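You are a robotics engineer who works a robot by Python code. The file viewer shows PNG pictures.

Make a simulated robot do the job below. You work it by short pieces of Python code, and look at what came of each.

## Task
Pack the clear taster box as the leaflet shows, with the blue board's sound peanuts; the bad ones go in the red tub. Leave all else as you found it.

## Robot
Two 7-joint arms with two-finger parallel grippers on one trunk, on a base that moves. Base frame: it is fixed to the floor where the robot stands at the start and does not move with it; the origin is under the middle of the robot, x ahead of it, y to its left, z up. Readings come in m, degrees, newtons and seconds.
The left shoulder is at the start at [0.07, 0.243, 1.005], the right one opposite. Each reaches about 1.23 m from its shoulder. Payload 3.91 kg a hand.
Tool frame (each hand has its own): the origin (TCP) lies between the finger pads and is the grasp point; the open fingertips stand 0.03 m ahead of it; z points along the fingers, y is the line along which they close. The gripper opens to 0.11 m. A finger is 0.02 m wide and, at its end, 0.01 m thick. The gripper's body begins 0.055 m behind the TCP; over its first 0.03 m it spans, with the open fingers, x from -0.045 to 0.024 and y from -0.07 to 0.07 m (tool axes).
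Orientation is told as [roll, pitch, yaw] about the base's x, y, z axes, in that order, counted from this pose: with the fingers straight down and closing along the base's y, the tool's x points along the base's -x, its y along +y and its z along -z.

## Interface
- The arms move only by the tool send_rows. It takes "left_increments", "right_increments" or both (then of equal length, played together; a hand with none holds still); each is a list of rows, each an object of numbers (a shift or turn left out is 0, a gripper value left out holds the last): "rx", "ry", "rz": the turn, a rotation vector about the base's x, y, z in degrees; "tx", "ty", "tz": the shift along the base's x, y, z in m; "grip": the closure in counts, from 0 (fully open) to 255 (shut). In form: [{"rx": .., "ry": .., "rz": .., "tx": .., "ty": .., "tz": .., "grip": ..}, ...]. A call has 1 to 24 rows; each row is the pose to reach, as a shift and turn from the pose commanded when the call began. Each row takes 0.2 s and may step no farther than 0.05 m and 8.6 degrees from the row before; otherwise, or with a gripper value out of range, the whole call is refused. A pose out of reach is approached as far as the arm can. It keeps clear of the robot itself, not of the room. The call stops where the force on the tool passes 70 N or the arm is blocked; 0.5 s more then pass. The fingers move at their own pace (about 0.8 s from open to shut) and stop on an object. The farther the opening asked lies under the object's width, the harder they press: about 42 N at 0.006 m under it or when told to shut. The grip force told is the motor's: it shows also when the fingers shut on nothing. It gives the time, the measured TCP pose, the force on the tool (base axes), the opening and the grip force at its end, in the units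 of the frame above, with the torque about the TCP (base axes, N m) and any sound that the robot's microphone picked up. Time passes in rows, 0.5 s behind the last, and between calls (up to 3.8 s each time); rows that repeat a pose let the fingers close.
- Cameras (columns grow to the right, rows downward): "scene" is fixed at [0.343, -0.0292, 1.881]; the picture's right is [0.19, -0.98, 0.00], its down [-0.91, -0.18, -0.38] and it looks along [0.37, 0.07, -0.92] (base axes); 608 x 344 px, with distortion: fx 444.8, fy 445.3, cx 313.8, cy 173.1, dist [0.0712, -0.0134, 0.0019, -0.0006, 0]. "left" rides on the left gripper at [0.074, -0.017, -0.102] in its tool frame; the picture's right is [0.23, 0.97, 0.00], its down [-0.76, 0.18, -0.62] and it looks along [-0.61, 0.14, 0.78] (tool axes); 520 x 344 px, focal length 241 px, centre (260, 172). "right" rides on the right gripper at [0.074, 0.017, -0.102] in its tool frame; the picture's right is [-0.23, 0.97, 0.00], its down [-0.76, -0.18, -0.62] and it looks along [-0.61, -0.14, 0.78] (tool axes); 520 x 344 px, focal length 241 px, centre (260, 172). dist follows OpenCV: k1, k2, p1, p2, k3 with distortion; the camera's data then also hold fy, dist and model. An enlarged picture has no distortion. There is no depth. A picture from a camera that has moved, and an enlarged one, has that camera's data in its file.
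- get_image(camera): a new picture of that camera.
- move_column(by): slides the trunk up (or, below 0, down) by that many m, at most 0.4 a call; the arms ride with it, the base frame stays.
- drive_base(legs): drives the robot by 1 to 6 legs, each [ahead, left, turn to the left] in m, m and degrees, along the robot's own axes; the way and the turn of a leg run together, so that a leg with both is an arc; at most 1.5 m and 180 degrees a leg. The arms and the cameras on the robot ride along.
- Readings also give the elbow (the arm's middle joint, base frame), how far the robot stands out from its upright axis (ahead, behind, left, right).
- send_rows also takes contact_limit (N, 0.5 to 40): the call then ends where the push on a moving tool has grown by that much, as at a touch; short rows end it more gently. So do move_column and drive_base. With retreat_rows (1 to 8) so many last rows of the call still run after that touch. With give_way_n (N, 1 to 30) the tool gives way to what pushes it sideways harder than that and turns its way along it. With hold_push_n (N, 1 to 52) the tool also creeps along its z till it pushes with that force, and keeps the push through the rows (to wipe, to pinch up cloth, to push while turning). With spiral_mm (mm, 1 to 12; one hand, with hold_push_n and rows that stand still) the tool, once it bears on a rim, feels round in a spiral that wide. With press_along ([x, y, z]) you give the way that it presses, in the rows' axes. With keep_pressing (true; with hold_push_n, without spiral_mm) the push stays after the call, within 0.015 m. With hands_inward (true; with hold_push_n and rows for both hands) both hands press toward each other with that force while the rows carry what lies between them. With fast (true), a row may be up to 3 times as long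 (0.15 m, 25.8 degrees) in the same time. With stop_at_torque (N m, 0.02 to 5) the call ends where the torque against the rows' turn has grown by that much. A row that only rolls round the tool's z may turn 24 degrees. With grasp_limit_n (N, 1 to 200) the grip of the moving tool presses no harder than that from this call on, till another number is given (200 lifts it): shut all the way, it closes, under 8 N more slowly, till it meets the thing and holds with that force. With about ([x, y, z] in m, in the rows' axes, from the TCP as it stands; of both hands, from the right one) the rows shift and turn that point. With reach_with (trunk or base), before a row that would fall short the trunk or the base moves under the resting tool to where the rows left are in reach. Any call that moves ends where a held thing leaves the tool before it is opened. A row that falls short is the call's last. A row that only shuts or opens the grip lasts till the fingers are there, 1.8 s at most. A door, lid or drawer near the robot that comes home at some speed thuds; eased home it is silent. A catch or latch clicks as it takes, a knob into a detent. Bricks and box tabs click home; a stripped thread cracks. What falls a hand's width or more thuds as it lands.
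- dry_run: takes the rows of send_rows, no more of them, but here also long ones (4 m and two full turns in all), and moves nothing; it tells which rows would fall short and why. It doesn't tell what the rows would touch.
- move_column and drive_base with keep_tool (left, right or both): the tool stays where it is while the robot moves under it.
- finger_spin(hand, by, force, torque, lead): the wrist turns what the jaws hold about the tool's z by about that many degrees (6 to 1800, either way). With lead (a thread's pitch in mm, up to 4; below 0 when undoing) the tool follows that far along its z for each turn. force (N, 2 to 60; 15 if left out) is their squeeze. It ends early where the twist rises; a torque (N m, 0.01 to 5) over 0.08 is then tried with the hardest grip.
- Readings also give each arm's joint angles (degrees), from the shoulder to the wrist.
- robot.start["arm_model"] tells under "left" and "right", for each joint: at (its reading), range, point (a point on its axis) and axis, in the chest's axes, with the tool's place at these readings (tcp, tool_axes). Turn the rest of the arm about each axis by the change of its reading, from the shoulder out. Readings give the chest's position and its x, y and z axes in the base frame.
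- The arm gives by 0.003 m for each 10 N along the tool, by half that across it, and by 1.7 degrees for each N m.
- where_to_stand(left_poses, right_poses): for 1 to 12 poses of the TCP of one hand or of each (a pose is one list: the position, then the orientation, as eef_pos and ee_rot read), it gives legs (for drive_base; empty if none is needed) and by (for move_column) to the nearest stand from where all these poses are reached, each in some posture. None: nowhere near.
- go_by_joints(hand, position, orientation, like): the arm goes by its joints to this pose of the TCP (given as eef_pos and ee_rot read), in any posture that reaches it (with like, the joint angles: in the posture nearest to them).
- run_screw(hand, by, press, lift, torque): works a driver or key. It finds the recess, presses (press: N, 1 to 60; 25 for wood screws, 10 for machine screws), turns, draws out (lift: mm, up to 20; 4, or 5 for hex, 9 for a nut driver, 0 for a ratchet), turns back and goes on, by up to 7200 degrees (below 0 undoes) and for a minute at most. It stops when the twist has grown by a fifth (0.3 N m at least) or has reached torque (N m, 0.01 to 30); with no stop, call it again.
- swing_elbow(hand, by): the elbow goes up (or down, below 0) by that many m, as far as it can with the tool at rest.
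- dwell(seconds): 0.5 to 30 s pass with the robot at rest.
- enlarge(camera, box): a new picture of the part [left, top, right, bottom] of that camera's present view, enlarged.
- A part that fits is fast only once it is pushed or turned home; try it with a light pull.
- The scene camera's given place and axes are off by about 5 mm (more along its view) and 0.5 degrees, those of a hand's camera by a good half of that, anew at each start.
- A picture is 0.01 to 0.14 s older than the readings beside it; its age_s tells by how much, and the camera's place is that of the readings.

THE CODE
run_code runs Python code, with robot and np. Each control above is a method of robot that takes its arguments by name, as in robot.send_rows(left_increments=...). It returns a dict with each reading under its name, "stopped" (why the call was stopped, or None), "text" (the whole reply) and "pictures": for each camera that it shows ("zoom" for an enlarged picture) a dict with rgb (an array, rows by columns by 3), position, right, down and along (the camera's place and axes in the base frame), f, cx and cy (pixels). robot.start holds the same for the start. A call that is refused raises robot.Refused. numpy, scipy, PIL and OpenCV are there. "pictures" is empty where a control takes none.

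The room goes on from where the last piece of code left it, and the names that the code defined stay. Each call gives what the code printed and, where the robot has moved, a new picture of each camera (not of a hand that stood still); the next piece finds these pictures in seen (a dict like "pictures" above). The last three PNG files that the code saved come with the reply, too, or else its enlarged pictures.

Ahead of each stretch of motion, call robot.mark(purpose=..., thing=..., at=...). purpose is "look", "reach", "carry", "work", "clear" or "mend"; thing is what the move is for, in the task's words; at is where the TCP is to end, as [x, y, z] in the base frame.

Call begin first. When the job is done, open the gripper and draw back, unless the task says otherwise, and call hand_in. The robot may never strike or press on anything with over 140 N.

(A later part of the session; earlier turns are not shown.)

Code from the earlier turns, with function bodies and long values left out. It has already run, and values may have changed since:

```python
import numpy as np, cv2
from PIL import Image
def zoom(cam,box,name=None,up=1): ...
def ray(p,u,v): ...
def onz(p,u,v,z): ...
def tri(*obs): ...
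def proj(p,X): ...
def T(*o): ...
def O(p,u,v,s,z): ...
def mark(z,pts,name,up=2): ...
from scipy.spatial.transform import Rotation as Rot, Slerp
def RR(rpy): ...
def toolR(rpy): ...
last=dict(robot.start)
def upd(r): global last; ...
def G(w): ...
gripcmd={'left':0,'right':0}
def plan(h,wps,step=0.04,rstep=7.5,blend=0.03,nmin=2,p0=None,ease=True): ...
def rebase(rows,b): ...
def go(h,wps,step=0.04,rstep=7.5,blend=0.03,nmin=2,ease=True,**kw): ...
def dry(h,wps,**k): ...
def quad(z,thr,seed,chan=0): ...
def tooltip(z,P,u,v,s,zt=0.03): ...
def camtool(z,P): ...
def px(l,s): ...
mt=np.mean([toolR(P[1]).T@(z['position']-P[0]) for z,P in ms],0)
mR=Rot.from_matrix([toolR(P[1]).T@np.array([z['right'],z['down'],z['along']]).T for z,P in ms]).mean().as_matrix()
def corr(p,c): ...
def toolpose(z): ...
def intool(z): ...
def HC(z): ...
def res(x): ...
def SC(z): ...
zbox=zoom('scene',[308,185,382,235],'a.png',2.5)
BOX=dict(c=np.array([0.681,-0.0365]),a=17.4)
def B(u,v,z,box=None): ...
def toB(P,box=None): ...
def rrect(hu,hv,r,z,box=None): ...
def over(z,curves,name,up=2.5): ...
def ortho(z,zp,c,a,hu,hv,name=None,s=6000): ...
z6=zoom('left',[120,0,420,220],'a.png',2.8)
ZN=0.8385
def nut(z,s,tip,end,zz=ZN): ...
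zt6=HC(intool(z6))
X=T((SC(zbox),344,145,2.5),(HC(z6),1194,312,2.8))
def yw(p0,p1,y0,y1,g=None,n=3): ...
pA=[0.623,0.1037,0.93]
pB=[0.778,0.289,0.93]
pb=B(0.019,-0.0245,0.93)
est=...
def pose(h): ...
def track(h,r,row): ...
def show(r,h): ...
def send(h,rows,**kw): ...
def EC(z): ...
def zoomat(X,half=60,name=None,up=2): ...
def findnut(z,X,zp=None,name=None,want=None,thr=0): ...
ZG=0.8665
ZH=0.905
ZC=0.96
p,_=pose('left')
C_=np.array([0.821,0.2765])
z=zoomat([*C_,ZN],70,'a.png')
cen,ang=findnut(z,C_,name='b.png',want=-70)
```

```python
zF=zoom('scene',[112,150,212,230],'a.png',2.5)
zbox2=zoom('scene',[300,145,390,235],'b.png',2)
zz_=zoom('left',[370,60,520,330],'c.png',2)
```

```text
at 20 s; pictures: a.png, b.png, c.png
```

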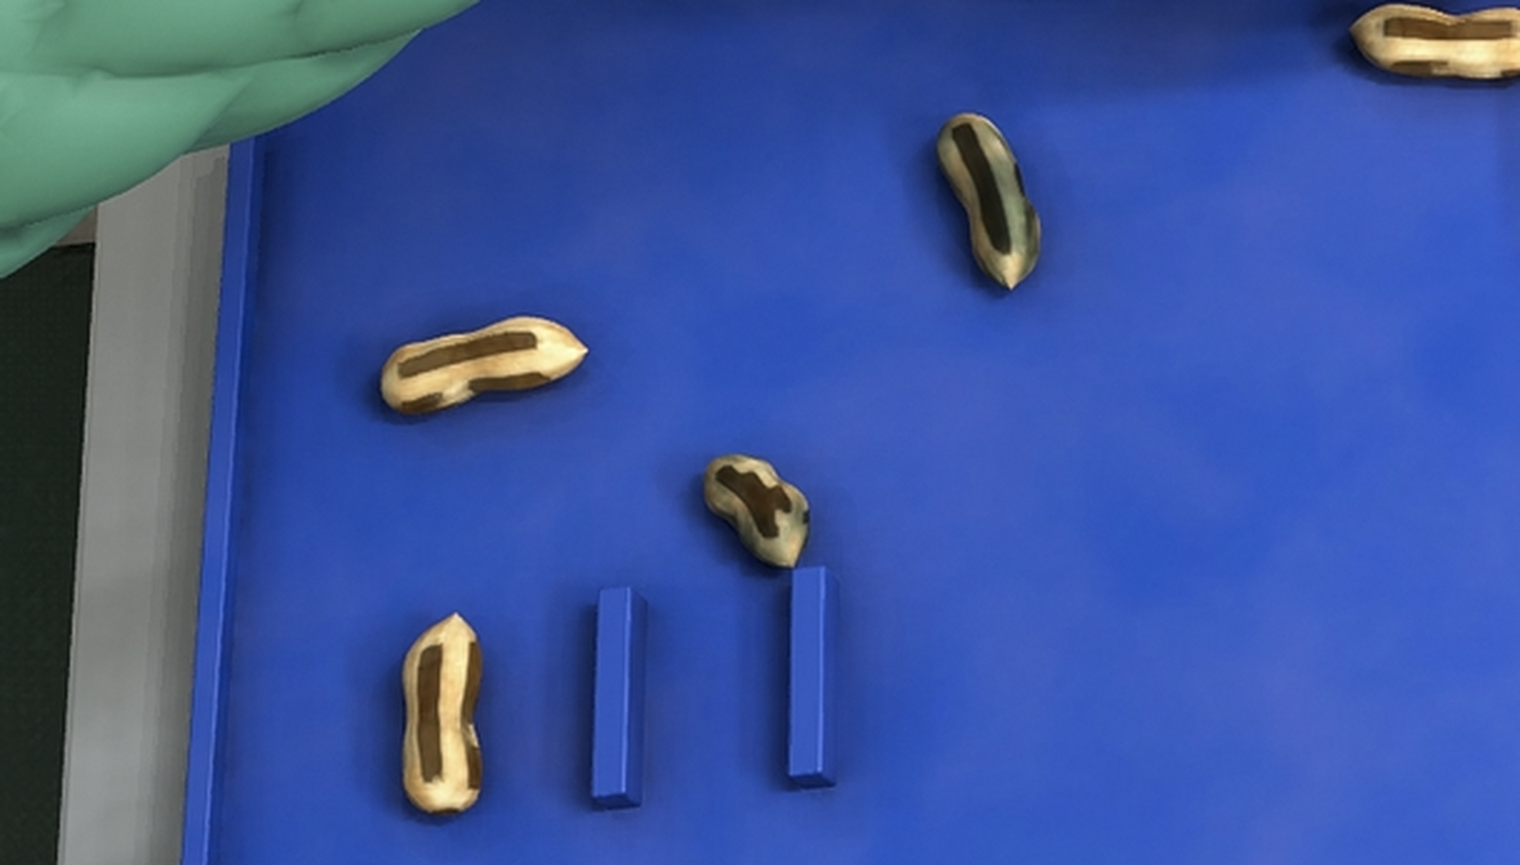

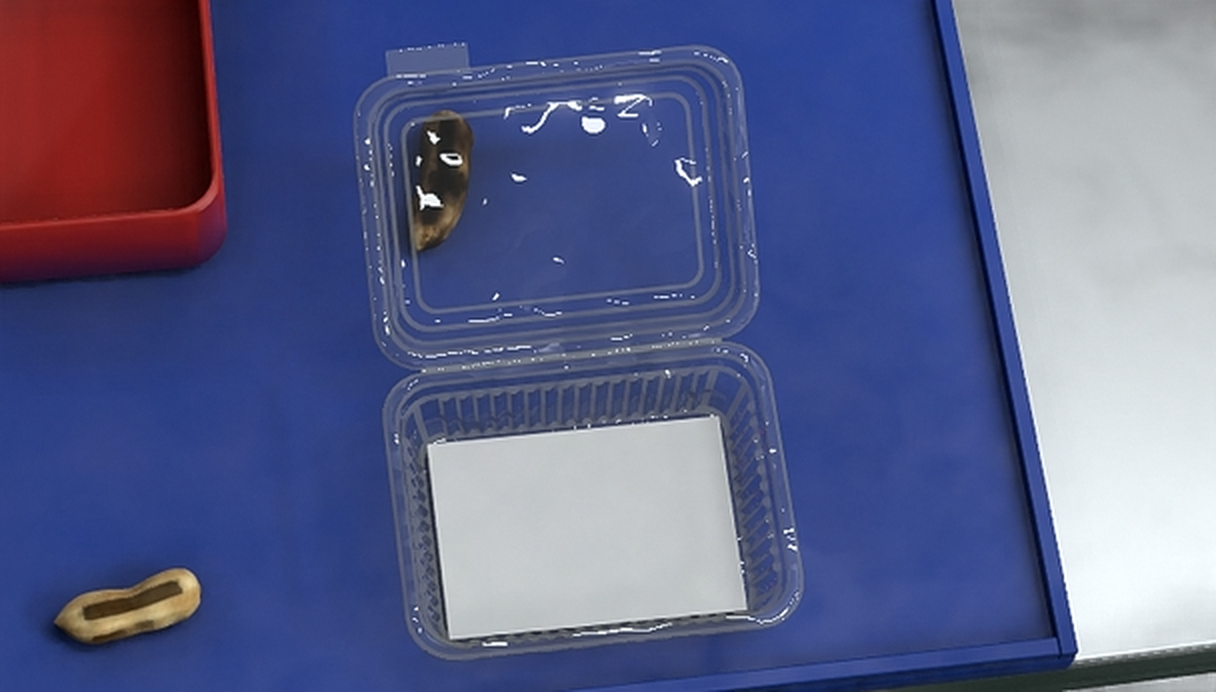

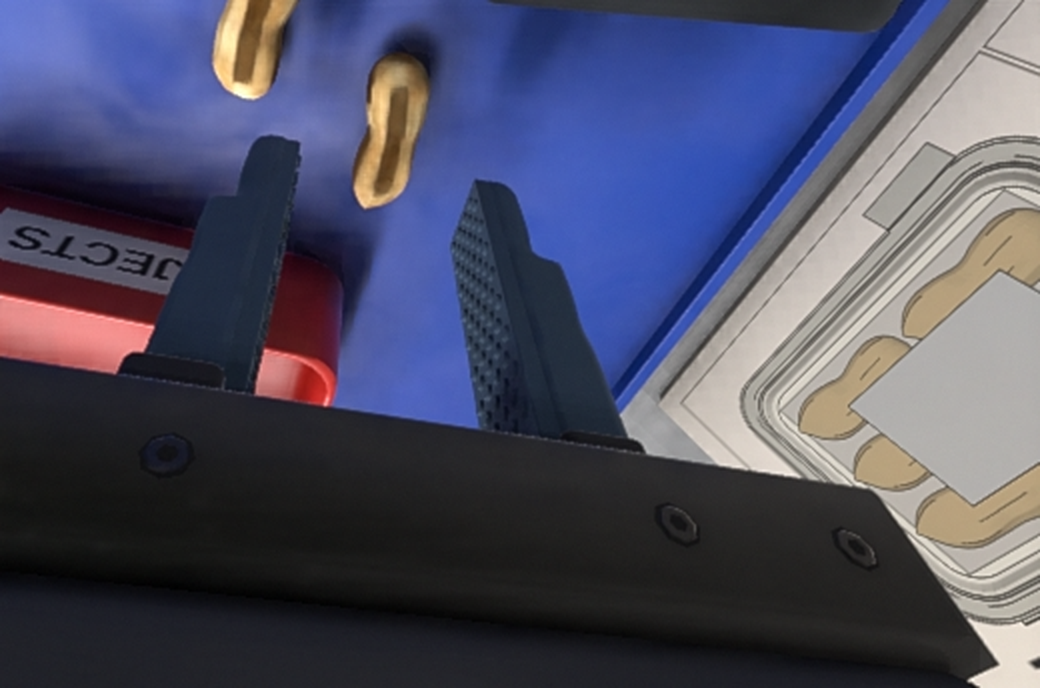

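```python
def grasp(cen,ang,zg=None):
    zg=ZG if zg is None else zg
    rows=plan('left',[([*cen,zg+0.018],[0,0,ang],None),([*cen,zg],None,None)],step=0.016,blend=0.01)
    rows+=[dict(rows[-1]),dict(rows[-1],grip=G(0.004))]
    return send('left',rows)
def inhand(name='a.png',want=None):
    p,e=pose('left');z=zoomat([p[0],p[1],p[2]-0.026],62,name)
    cen,ang=findnut(z,p[:2],zp=p[2]-(ZG-ZN),name='b.png',want=e[2])
    d=Rot.from_euler('z',-e[2],degrees=True).apply([*(cen-p[:2]),0]);da=(ang-e[2]+180)%360-180
    print('in hand: along, across',d[:2],'turn',round(da,1));return d,da
robot.mark(purpose='reach',thing='sound peanut beside the red tub',at=[*cen,ZG])
r=grasp(cen,ang)
off,da=inhand()
```

```text
left est [0.824  0.276  0.8663] [ -0.  -0. -68.] read [0.8241, 0.2757, 0.8655] F [0.4, -0.8, 0.1] gap 0.0155 gf 4.5 elbow [0.4506, 0.621, 1.0557] J7 -20.7 t 23.2
nut [0.8242 0.2768] dir -64.4 len 0.0473 wid 0.0171
in hand: along, across [-0.0007  0.0004] turn 3.6
at 23 s; pictures: scene, left, a.png, b.png
```

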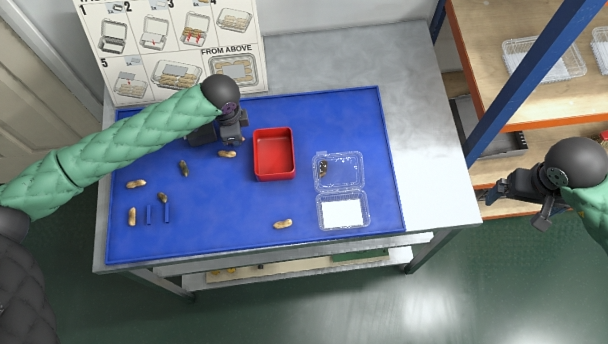

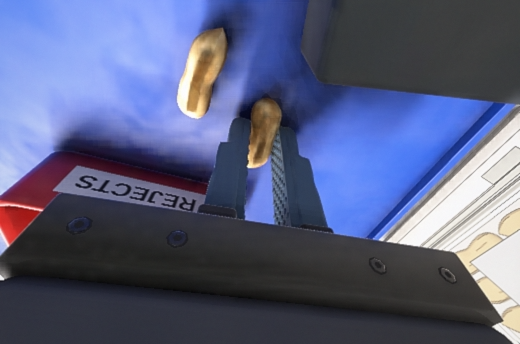

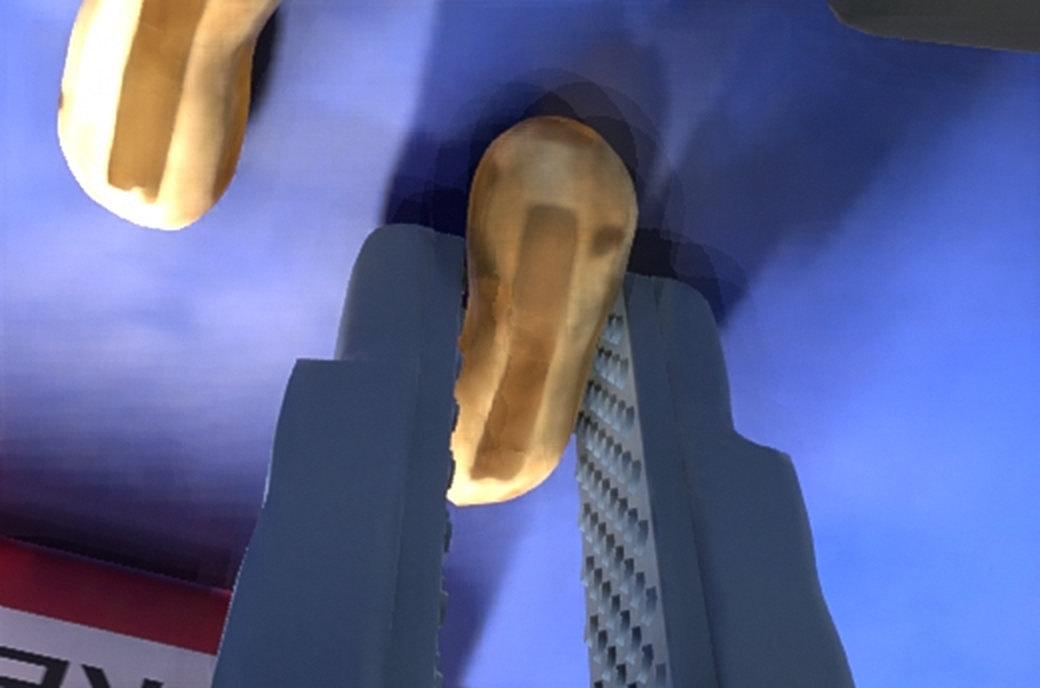

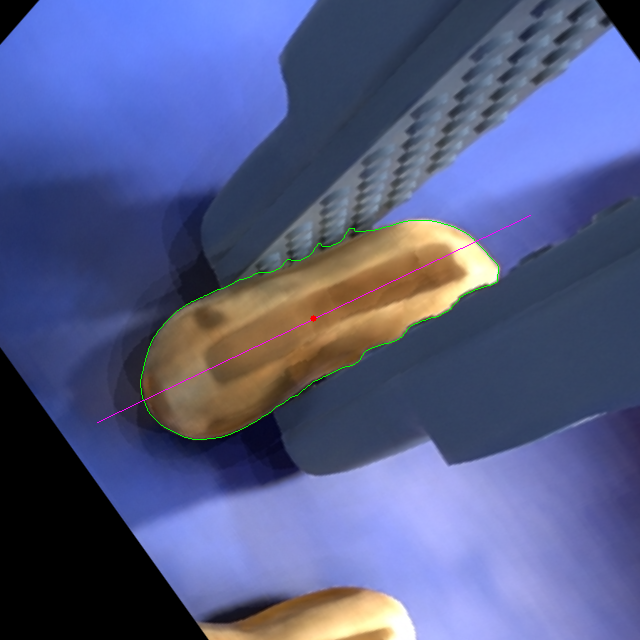

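```python
def carry_to(u,v,zr,along=0.,via=None,**kw):
    p,e=pose('left');yaw=BOX['a']-90
    T_=B(u,v+along,zr)
    wps=[([p[0],p[1],ZC],None,None)]+(via or [])+[([T_[0],T_[1],ZC],[0,0,yaw],None),([T_[0],T_[1],zr+0.022],None,None)]
    rows=plan('left',wps,step=0.04,blend=0.05)
    b=rows[-1]
    rows+=[dict(b,tz=b['tz']-d) for d in (0.011,0.018,0.022)]
    return send('left',rows,**kw)
robot.mark(purpose='carry',thing='sound peanut into the clear taster box',at=list(B(0.018,-0.0245,0.874)))
r=carry_to(0.018,-0.0245,0.874,along=0.0)
z=EC(zoom('left',[130,0,400,200],'a.png',2.5))
ortho(z,0.8325,BOX['c'],BOX['a'],0.06,0.075,'b.png',7000);
```

```text
left est [ 0.7058 -0.0549  0.8741] [ -0.   -0.  -72.8] read [0.7064, -0.0556, 0.8744] F [0.1, -0.6, 0.5] gap 0.0155 gf 4.5 elbow [0.5678, 0.4313, 1.0356] J7 6.5 t 26.9
at 27 s; pictures: scene, left, a.png, b.png
```

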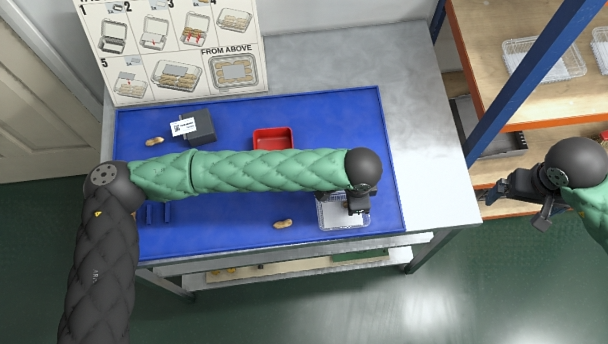

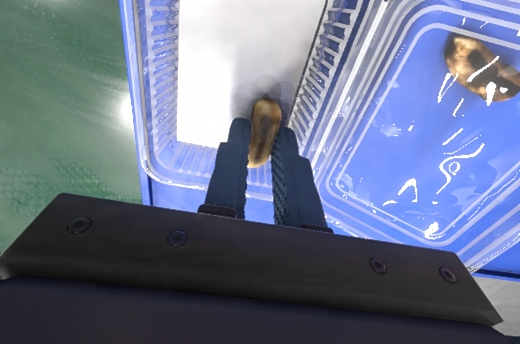

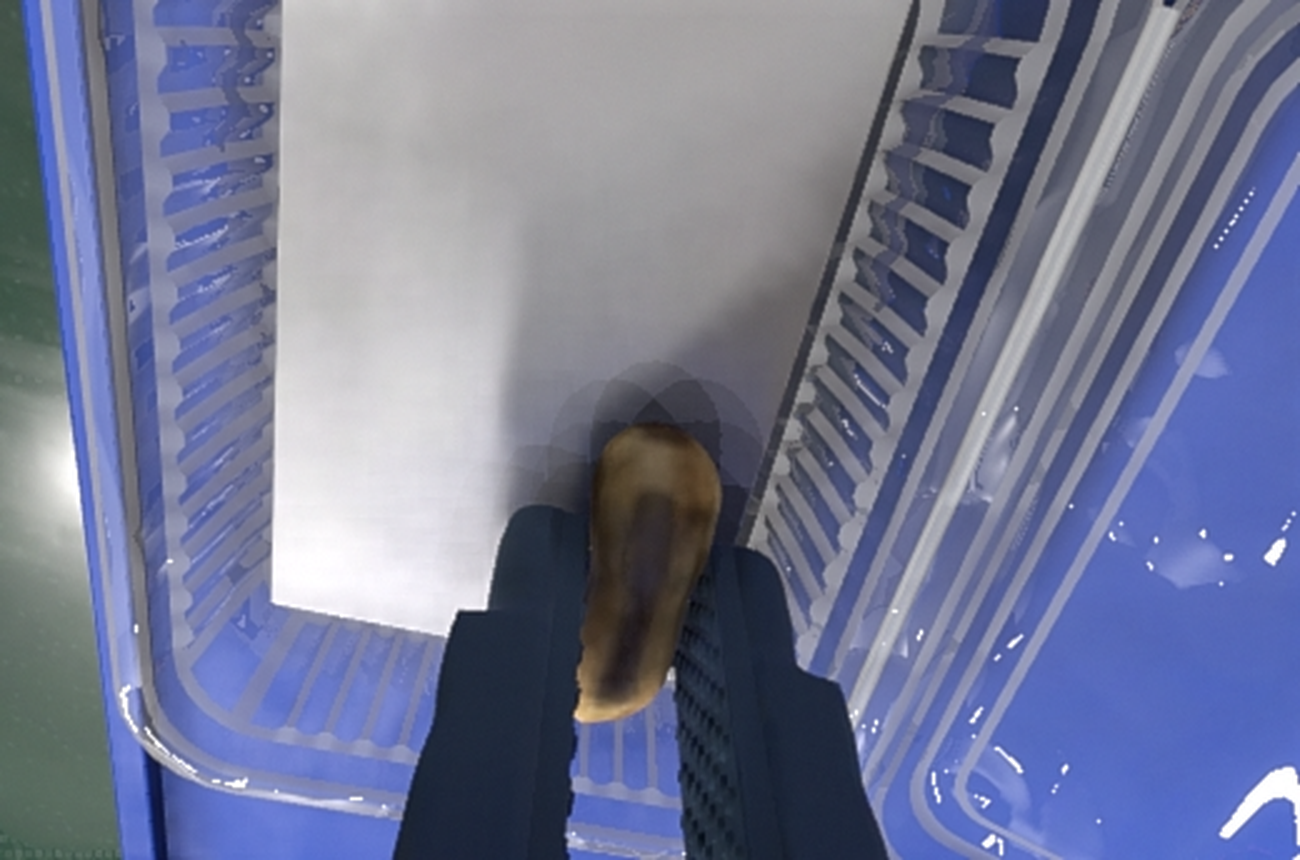

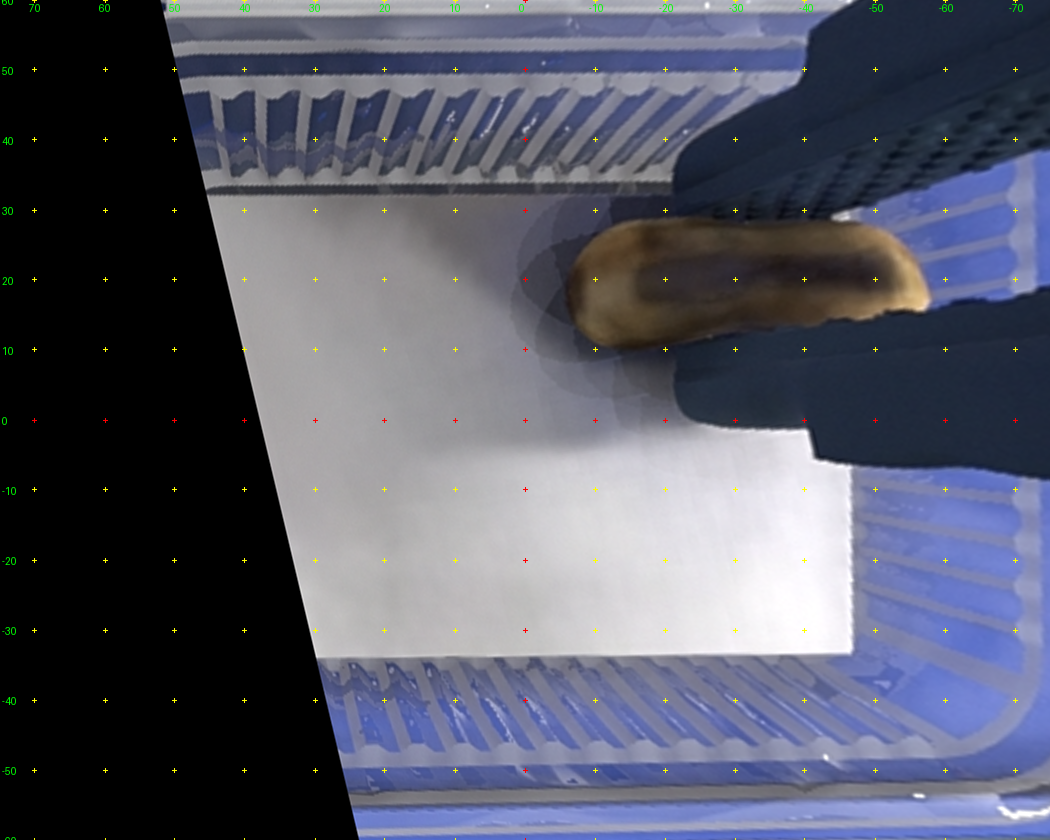

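```python
def release(extra=0.0048):
    g=last['left_finger_gap']+extra
    return send('left',[dict(grip=G(g))])
def leave_to(X,yaw,mid=None,zh=None,g=0.034,**kw):
    p,e=pose('left');zh=ZH if zh is None else zh
    wps=[([p[0],p[1],0.90],None,None),([p[0],p[1],ZC],None,None)]+(mid or [])+[([*X,ZC],[0,0,yaw],G(g)),([*X,zh],None,None)]
    return go('left',wps,blend=0.045,**kw)
robot.mark(purpose='clear',thing='sound peanut in the box',at=list(pose('left')[0]))
r=release()
z=EC(zoom('left',[130,0,400,200],'c.png',2))
print(nut(SC(zF),2.5,(588,350),(381,388)))
D_=np.array([0.774,0.480])
```

```text
left est [ 0.7058 -0.0549  0.874 ] [ -0.1  -0.  -72.8] read [0.7057, -0.0547, 0.8736] F [-0.2, -0.3, -0.3] gap 0.0201 gf 0.1 elbow [0.5678, 0.4313, 1.0356] J7 6.5 t 27.4
centre [0.6508 0.4855 0.8385] len 0.0478 tipdir -66.9
[0.6508 0.4855 0.8385]
at 27 s; pictures: scene, left, c.png
```

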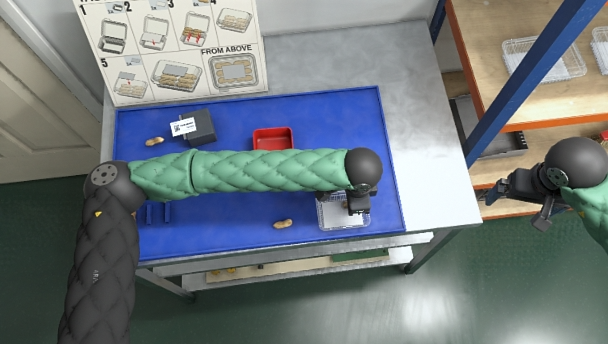

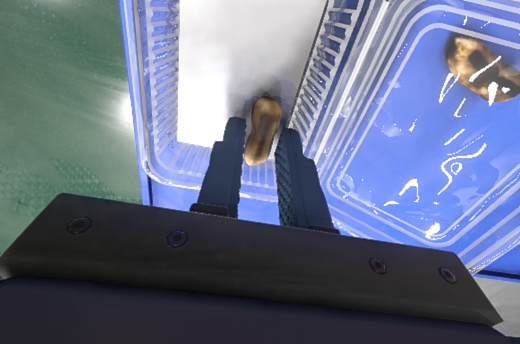

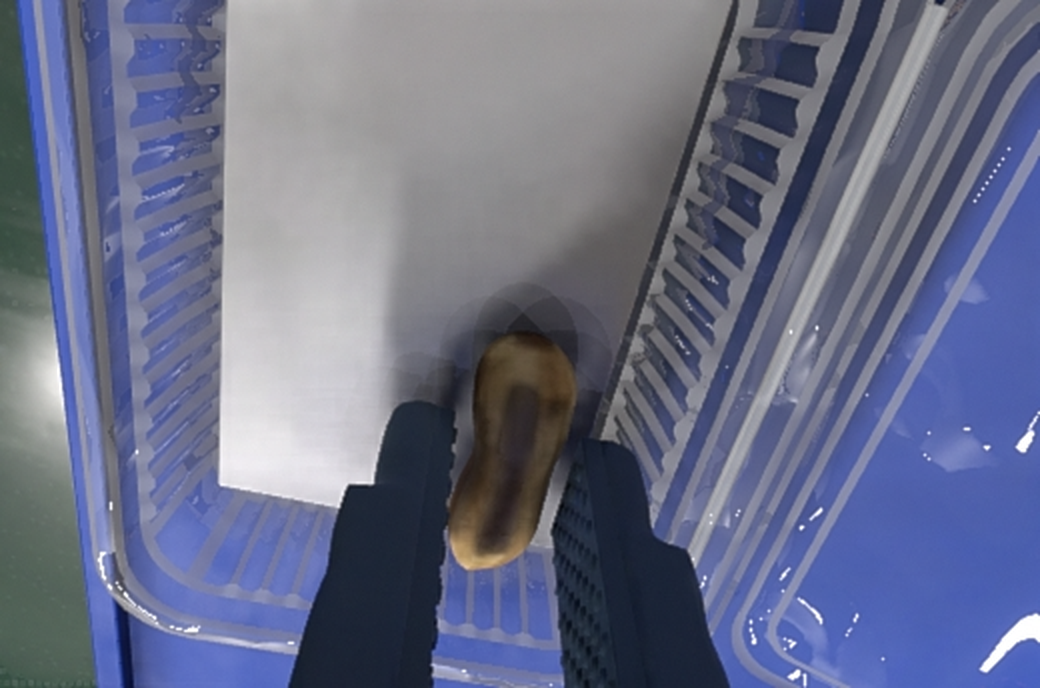

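```python
z=zoomat(B(0.018,-0.0245,0.84),62);findnut(z,B(0.018,-0.0245,0)[:2],zp=0.8405,want=-72,thr=8)
robot.mark(purpose='reach',thing='sound peanut left of the label dispenser',at=[*D_,ZG])
r=leave_to(D_,-61.5)
z=zoomat([*D_,ZN],70,'a.png');cen,ang=findnut(z,D_,want=-61)
zb_=SC(zoom('scene',[308,185,382,235]));ortho(zb_,0.840,BOX['c'],BOX['a'],0.06,0.075,'b.png',6000);
```

```text
nut [ 0.7064 -0.056 ] dir -72.0 len 0.0477 wid 0.0174
left est [0.7741 0.4804 0.9052] [ -0.    0.  -61.5] read [0.7745, 0.4816, 0.9056] F [0.0, -0.3, 1.0] gap 0.0339 gf 0.1 elbow [0.327, 0.7177, 1.0863] J7 -28.9 t 32.2
nut [0.7761 0.483 ] dir -59.1 len 0.0474 wid 0.0173
at 32 s; pictures: scene, left, a.png, b.png
```

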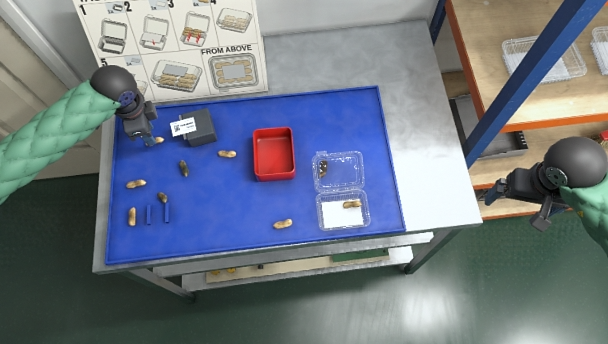

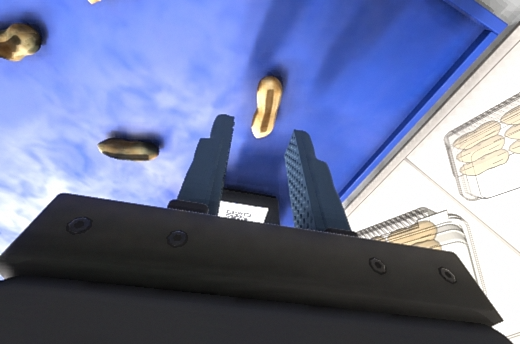

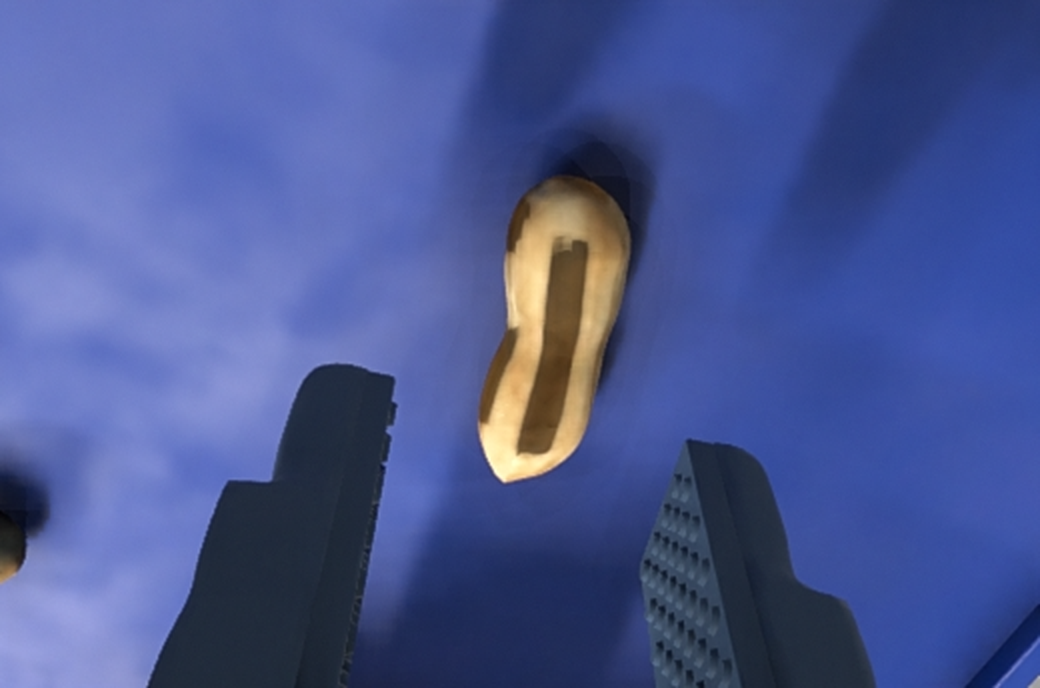

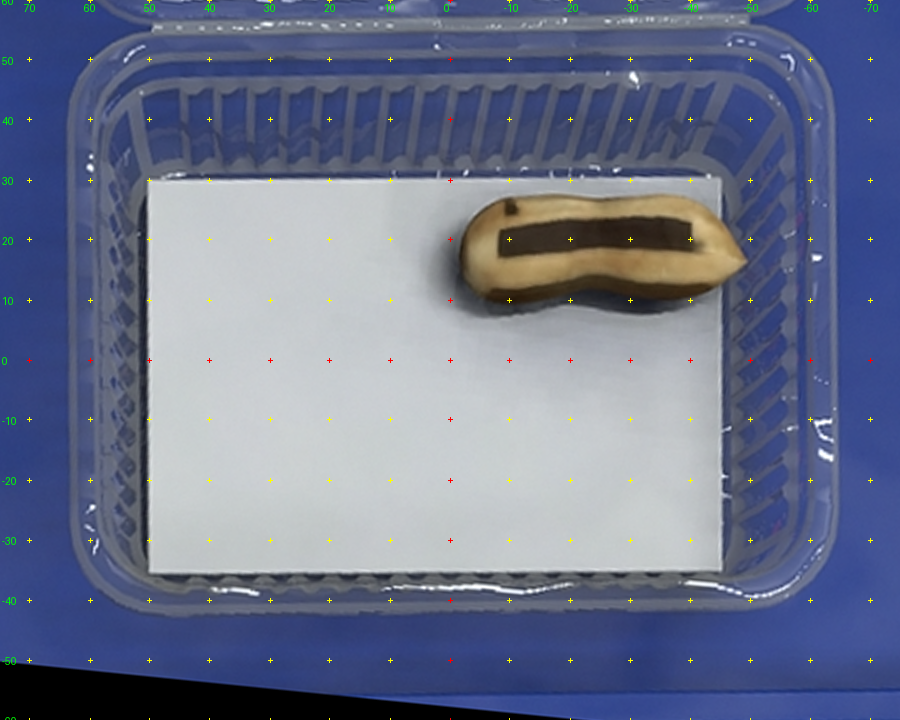

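```python
zlab1=EC(zoom('left',[190,160,310,240],'c.png',2))
robot.mark(purpose='reach',thing='sound peanut left of the label dispenser',at=[*cen,ZG])
r=grasp(cen,ang)
off,da=inhand()
zlab2=EC(zoom('left',[170,130,350,250],'b.png',2))
```

```text
left est [0.7764 0.4826 0.8664] [ -0.  -0. -59.] read [0.7771, 0.4814, 0.8661] F [0.0, -0.4, -0.8] gap 0.0151 gf 8.4 elbow [0.3264, 0.7144, 1.0709] J7 -27.0 t 35.0
nut [0.7769 0.4829] dir -55.2 len 0.0473 wid 0.0167
in hand: along, across [0.     0.0006] turn 3.9
at 35 s; pictures: scene, left, c.png, a.png, b.png
```

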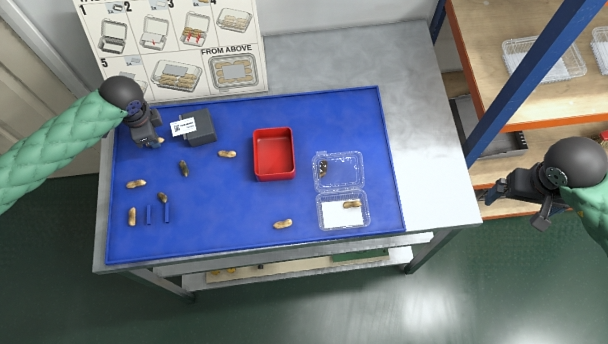

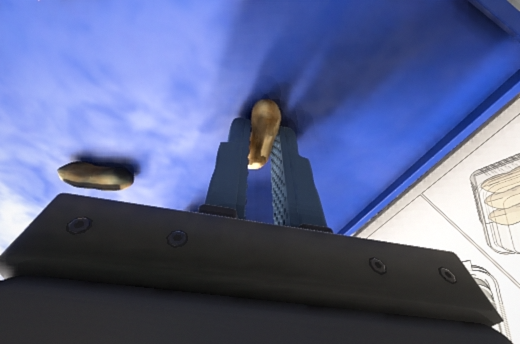

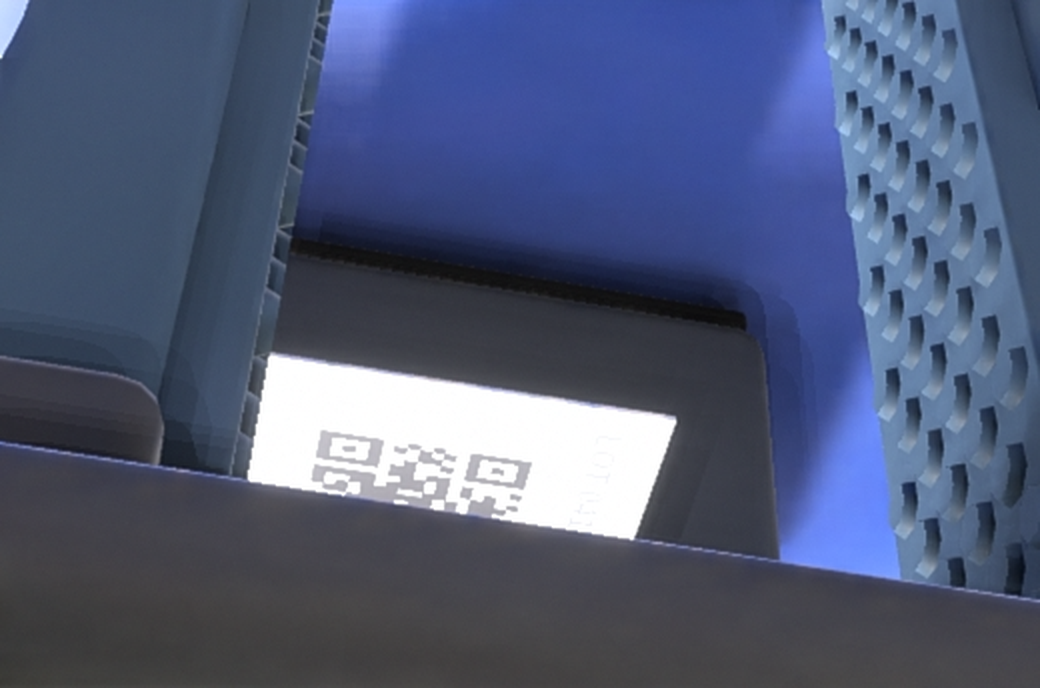

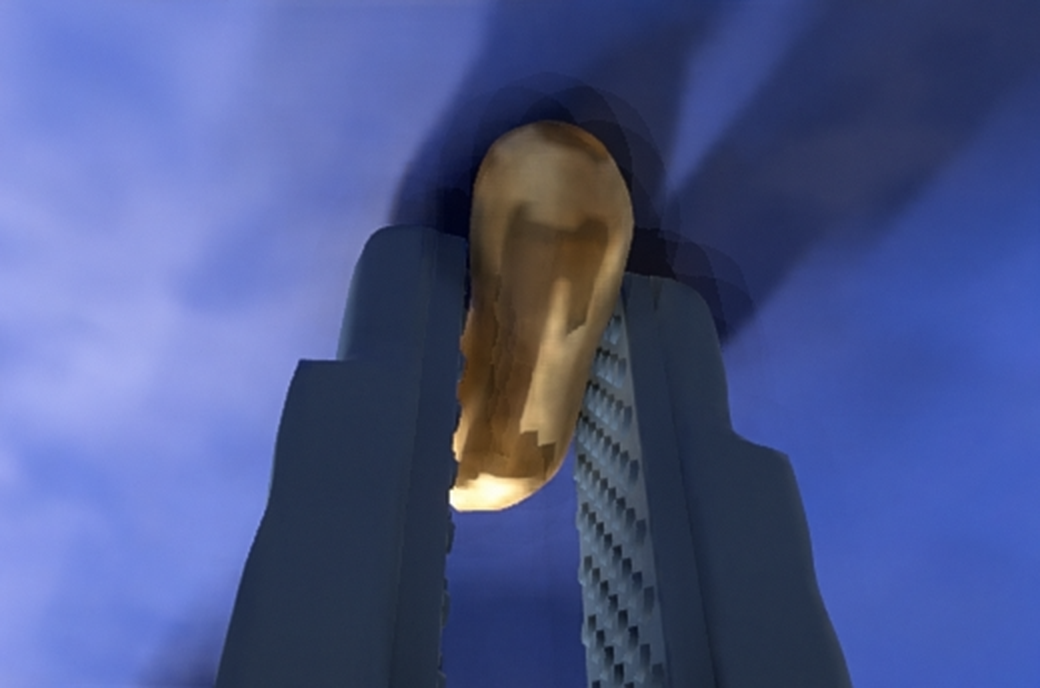

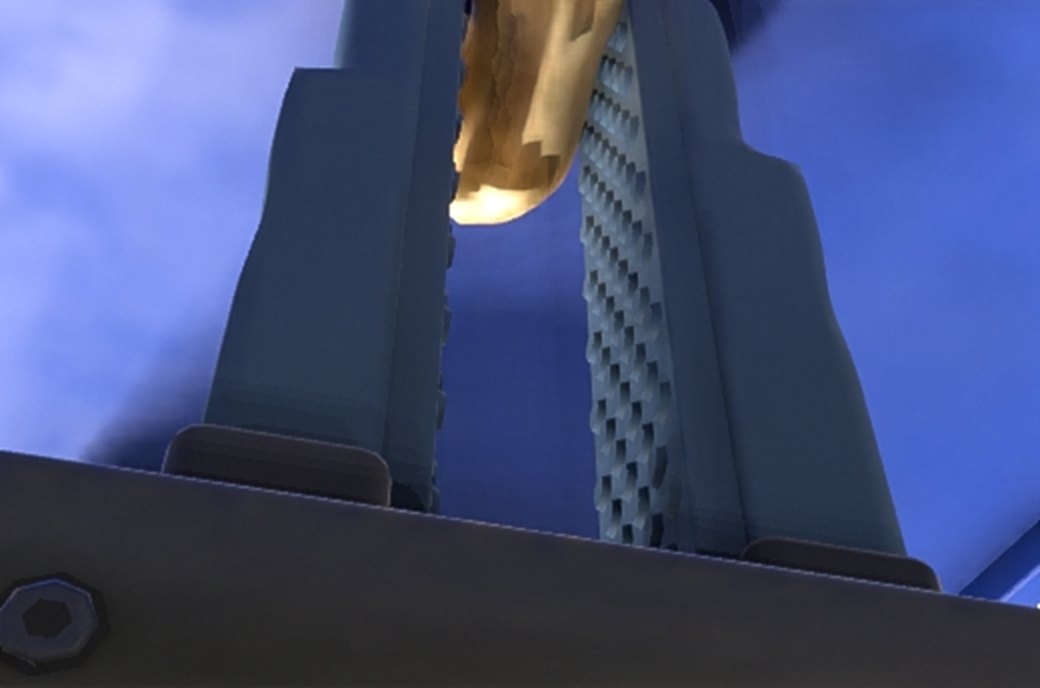

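```python
robot.mark(purpose='carry',thing='sound peanut into the clear taster box',at=list(B(-0.0187,-0.024,0.8735)))
r=carry_to(-0.0187,-0.024,0.8735)
robot.mark(purpose='clear',thing='sound peanut in the box',at=list(pose('left')[0]))
r=release()
z=EC(zoom('left',[130,0,400,200],'a.png',2))
```

```text
left est [ 0.6707 -0.0652  0.8736] [ -0.   -0.1 -72.7] read [0.6714, -0.0654, 0.8738] F [0.1, 0.7, 0.1] gap 0.015 gf 8.4 elbow [0.5693, 0.4337, 1.0351] J7 10.8 t 40.5
left est [ 0.6707 -0.0653  0.8737] [ -0.    0.  -72.7] read [0.6709, -0.0658, 0.8741] F [-0.3, -0.2, -0.2] gap 0.02 gf 0.1 elbow [0.5696, 0.4292, 1.0363] J7 10.9 t 41.7
at 42 s; pictures: scene, left, a.png
```

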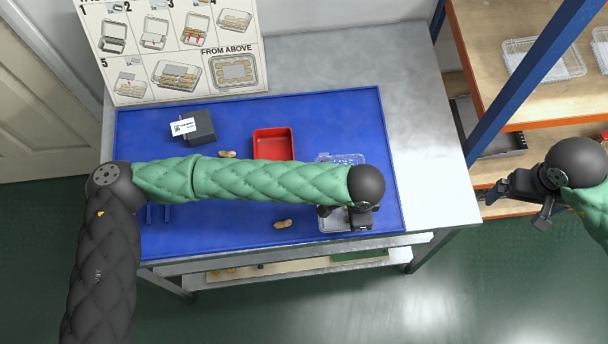

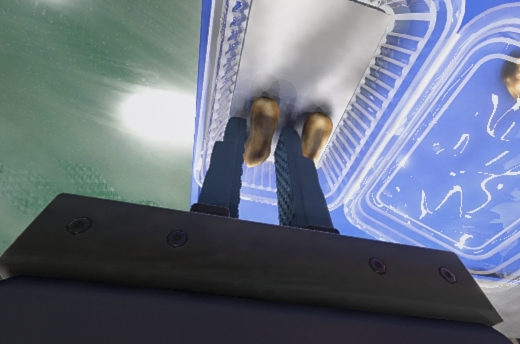

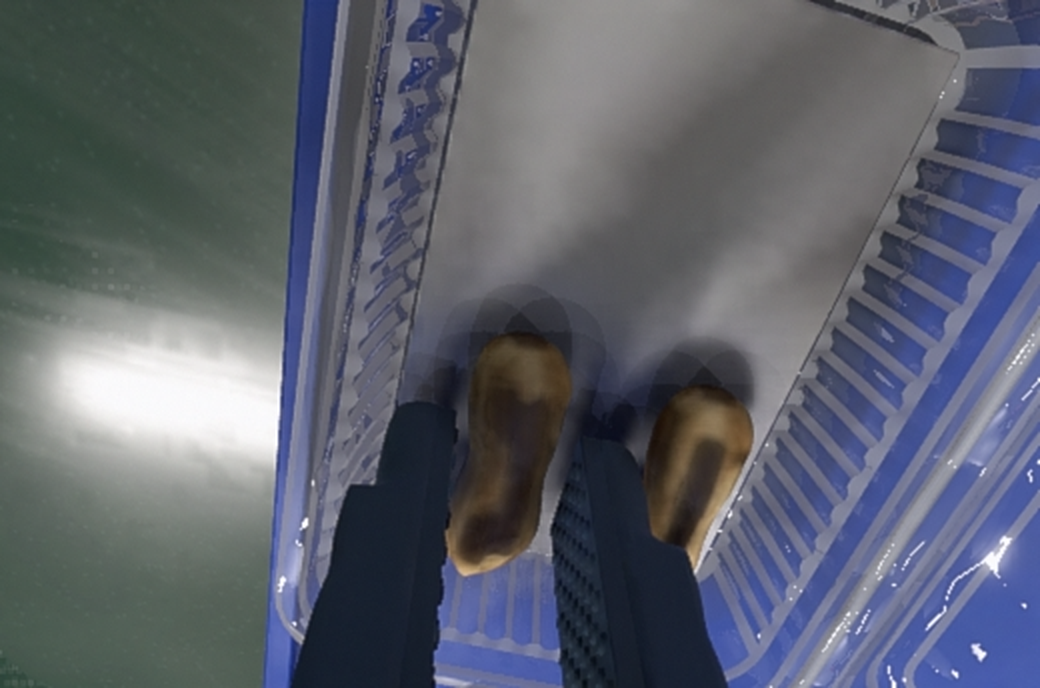

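```python
F_=np.array([0.652,0.487])
robot.mark(purpose='reach',thing="sound peanut near the board's left edge",at=[*F_,ZG])
r=leave_to(F_,-65)
z=zoomat([*F_,ZN],70,'a.png');cen,ang=findnut(z,F_,want=-65)
zb_=SC(zoom('scene',[308,185,382,235]));ortho(zb_,0.840,BOX['c'],BOX['a'],0.06,0.075,'b.png',6000);
```

```text
left est [0.6521 0.4871 0.9049] [ -0.1  -0.  -65.1] read [0.6522, 0.4873, 0.9044] F [-1.3, 0.0, 0.1] gap 0.0339 gf 0.1 elbow [0.2256, 0.7618, 1.1028] J7 -27.7 t 46.4
nut [0.6546 0.488 ] dir -65.1 len 0.0474 wid 0.0173
at 46 s; pictures: scene, left, a.png, b.png
```

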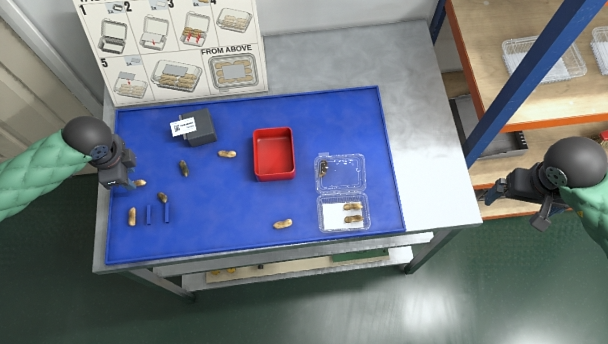

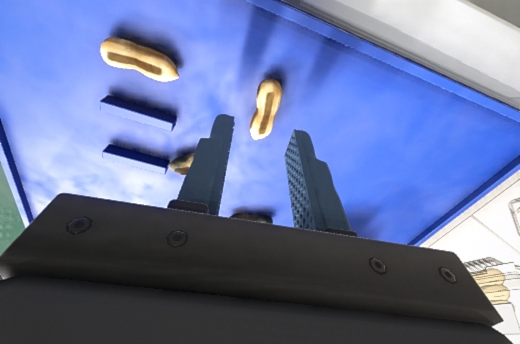

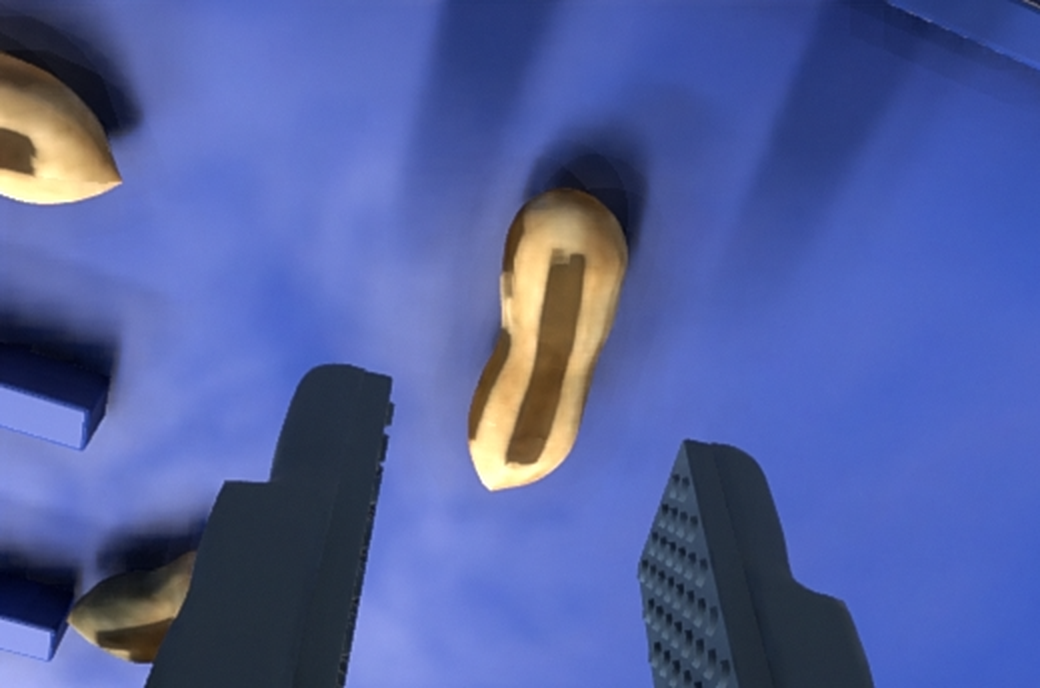

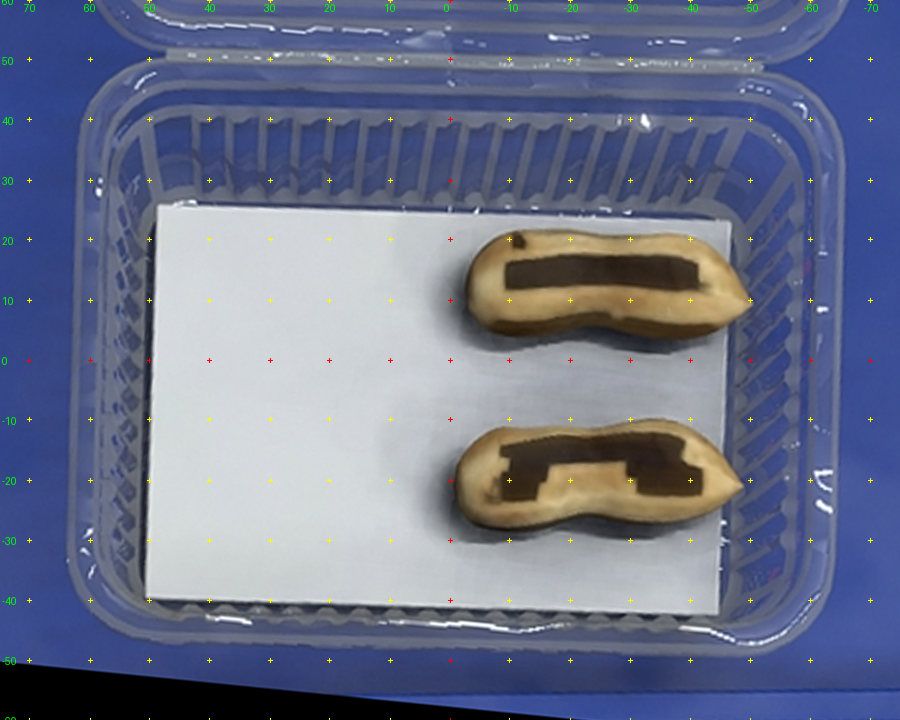

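```python
BOX['c']=B(-0.0058,-0.0005,0)[:2];BOX['a']=15.6;print(BOX)
zE1=EC(zoom('left',[60,10,260,190]))
robot.mark(purpose='reach',thing="sound peanut near the board's left edge",at=[*cen,ZG])
r=grasp(cen,ang)
off,da=inhand()
def over_box(u,v,z=0.905,via=None,**kw):
    p,e=pose('left');yaw=BOX['a']-90;T_=B(u,v,z)
    return go('left',[([p[0],p[1],ZC],None,None)]+(via or [])+[([T_[0],T_[1],ZC-0.005],[0,0,yaw],None),(T_,None,None)],blend=0.05,**kw)
robot.mark(purpose='carry',thing='sound peanut into the clear taster box',at=list(B(0.0185,0.024,0.874)))
r=over_box(0.0185,0.024,step=0.045)
z=EC(zoom('left',[110,0,410,200],'a.png',2.5));zk=z
ortho(z,0.8325,BOX['c'],BOX['a'],0.06,0.075,'b.png',7000);
```

```text
{'c': array([ 0.6757, -0.0388]), 'a': 15.6}
left est [0.6546 0.488  0.8665] [ -0.1  -0.  -65.1] read [0.6546, 0.4879, 0.8664] F [-1.0, 1.1, 0.5] gap 0.0148 gf 8.1 elbow [0.2241, 0.7606, 1.0931] J7 -28.0 t 49.2
nut [0.6543 0.4892] dir -61.1 len 0.0469 wid 0.0166
in hand: along, across [-0.0012  0.0003] turn 4.0
left est [ 0.687  -0.0111  0.9051] [  0.   -0.  -74.3] read [0.6868, -0.012, 0.9052] F [0.7, -0.1, 0.3] gap 0.0148 gf 7.9 elbow [0.5538, 0.4735, 1.0481] J7 5.8 t 53.3
at 53 s; pictures: scene, left, a.png, b.png
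```

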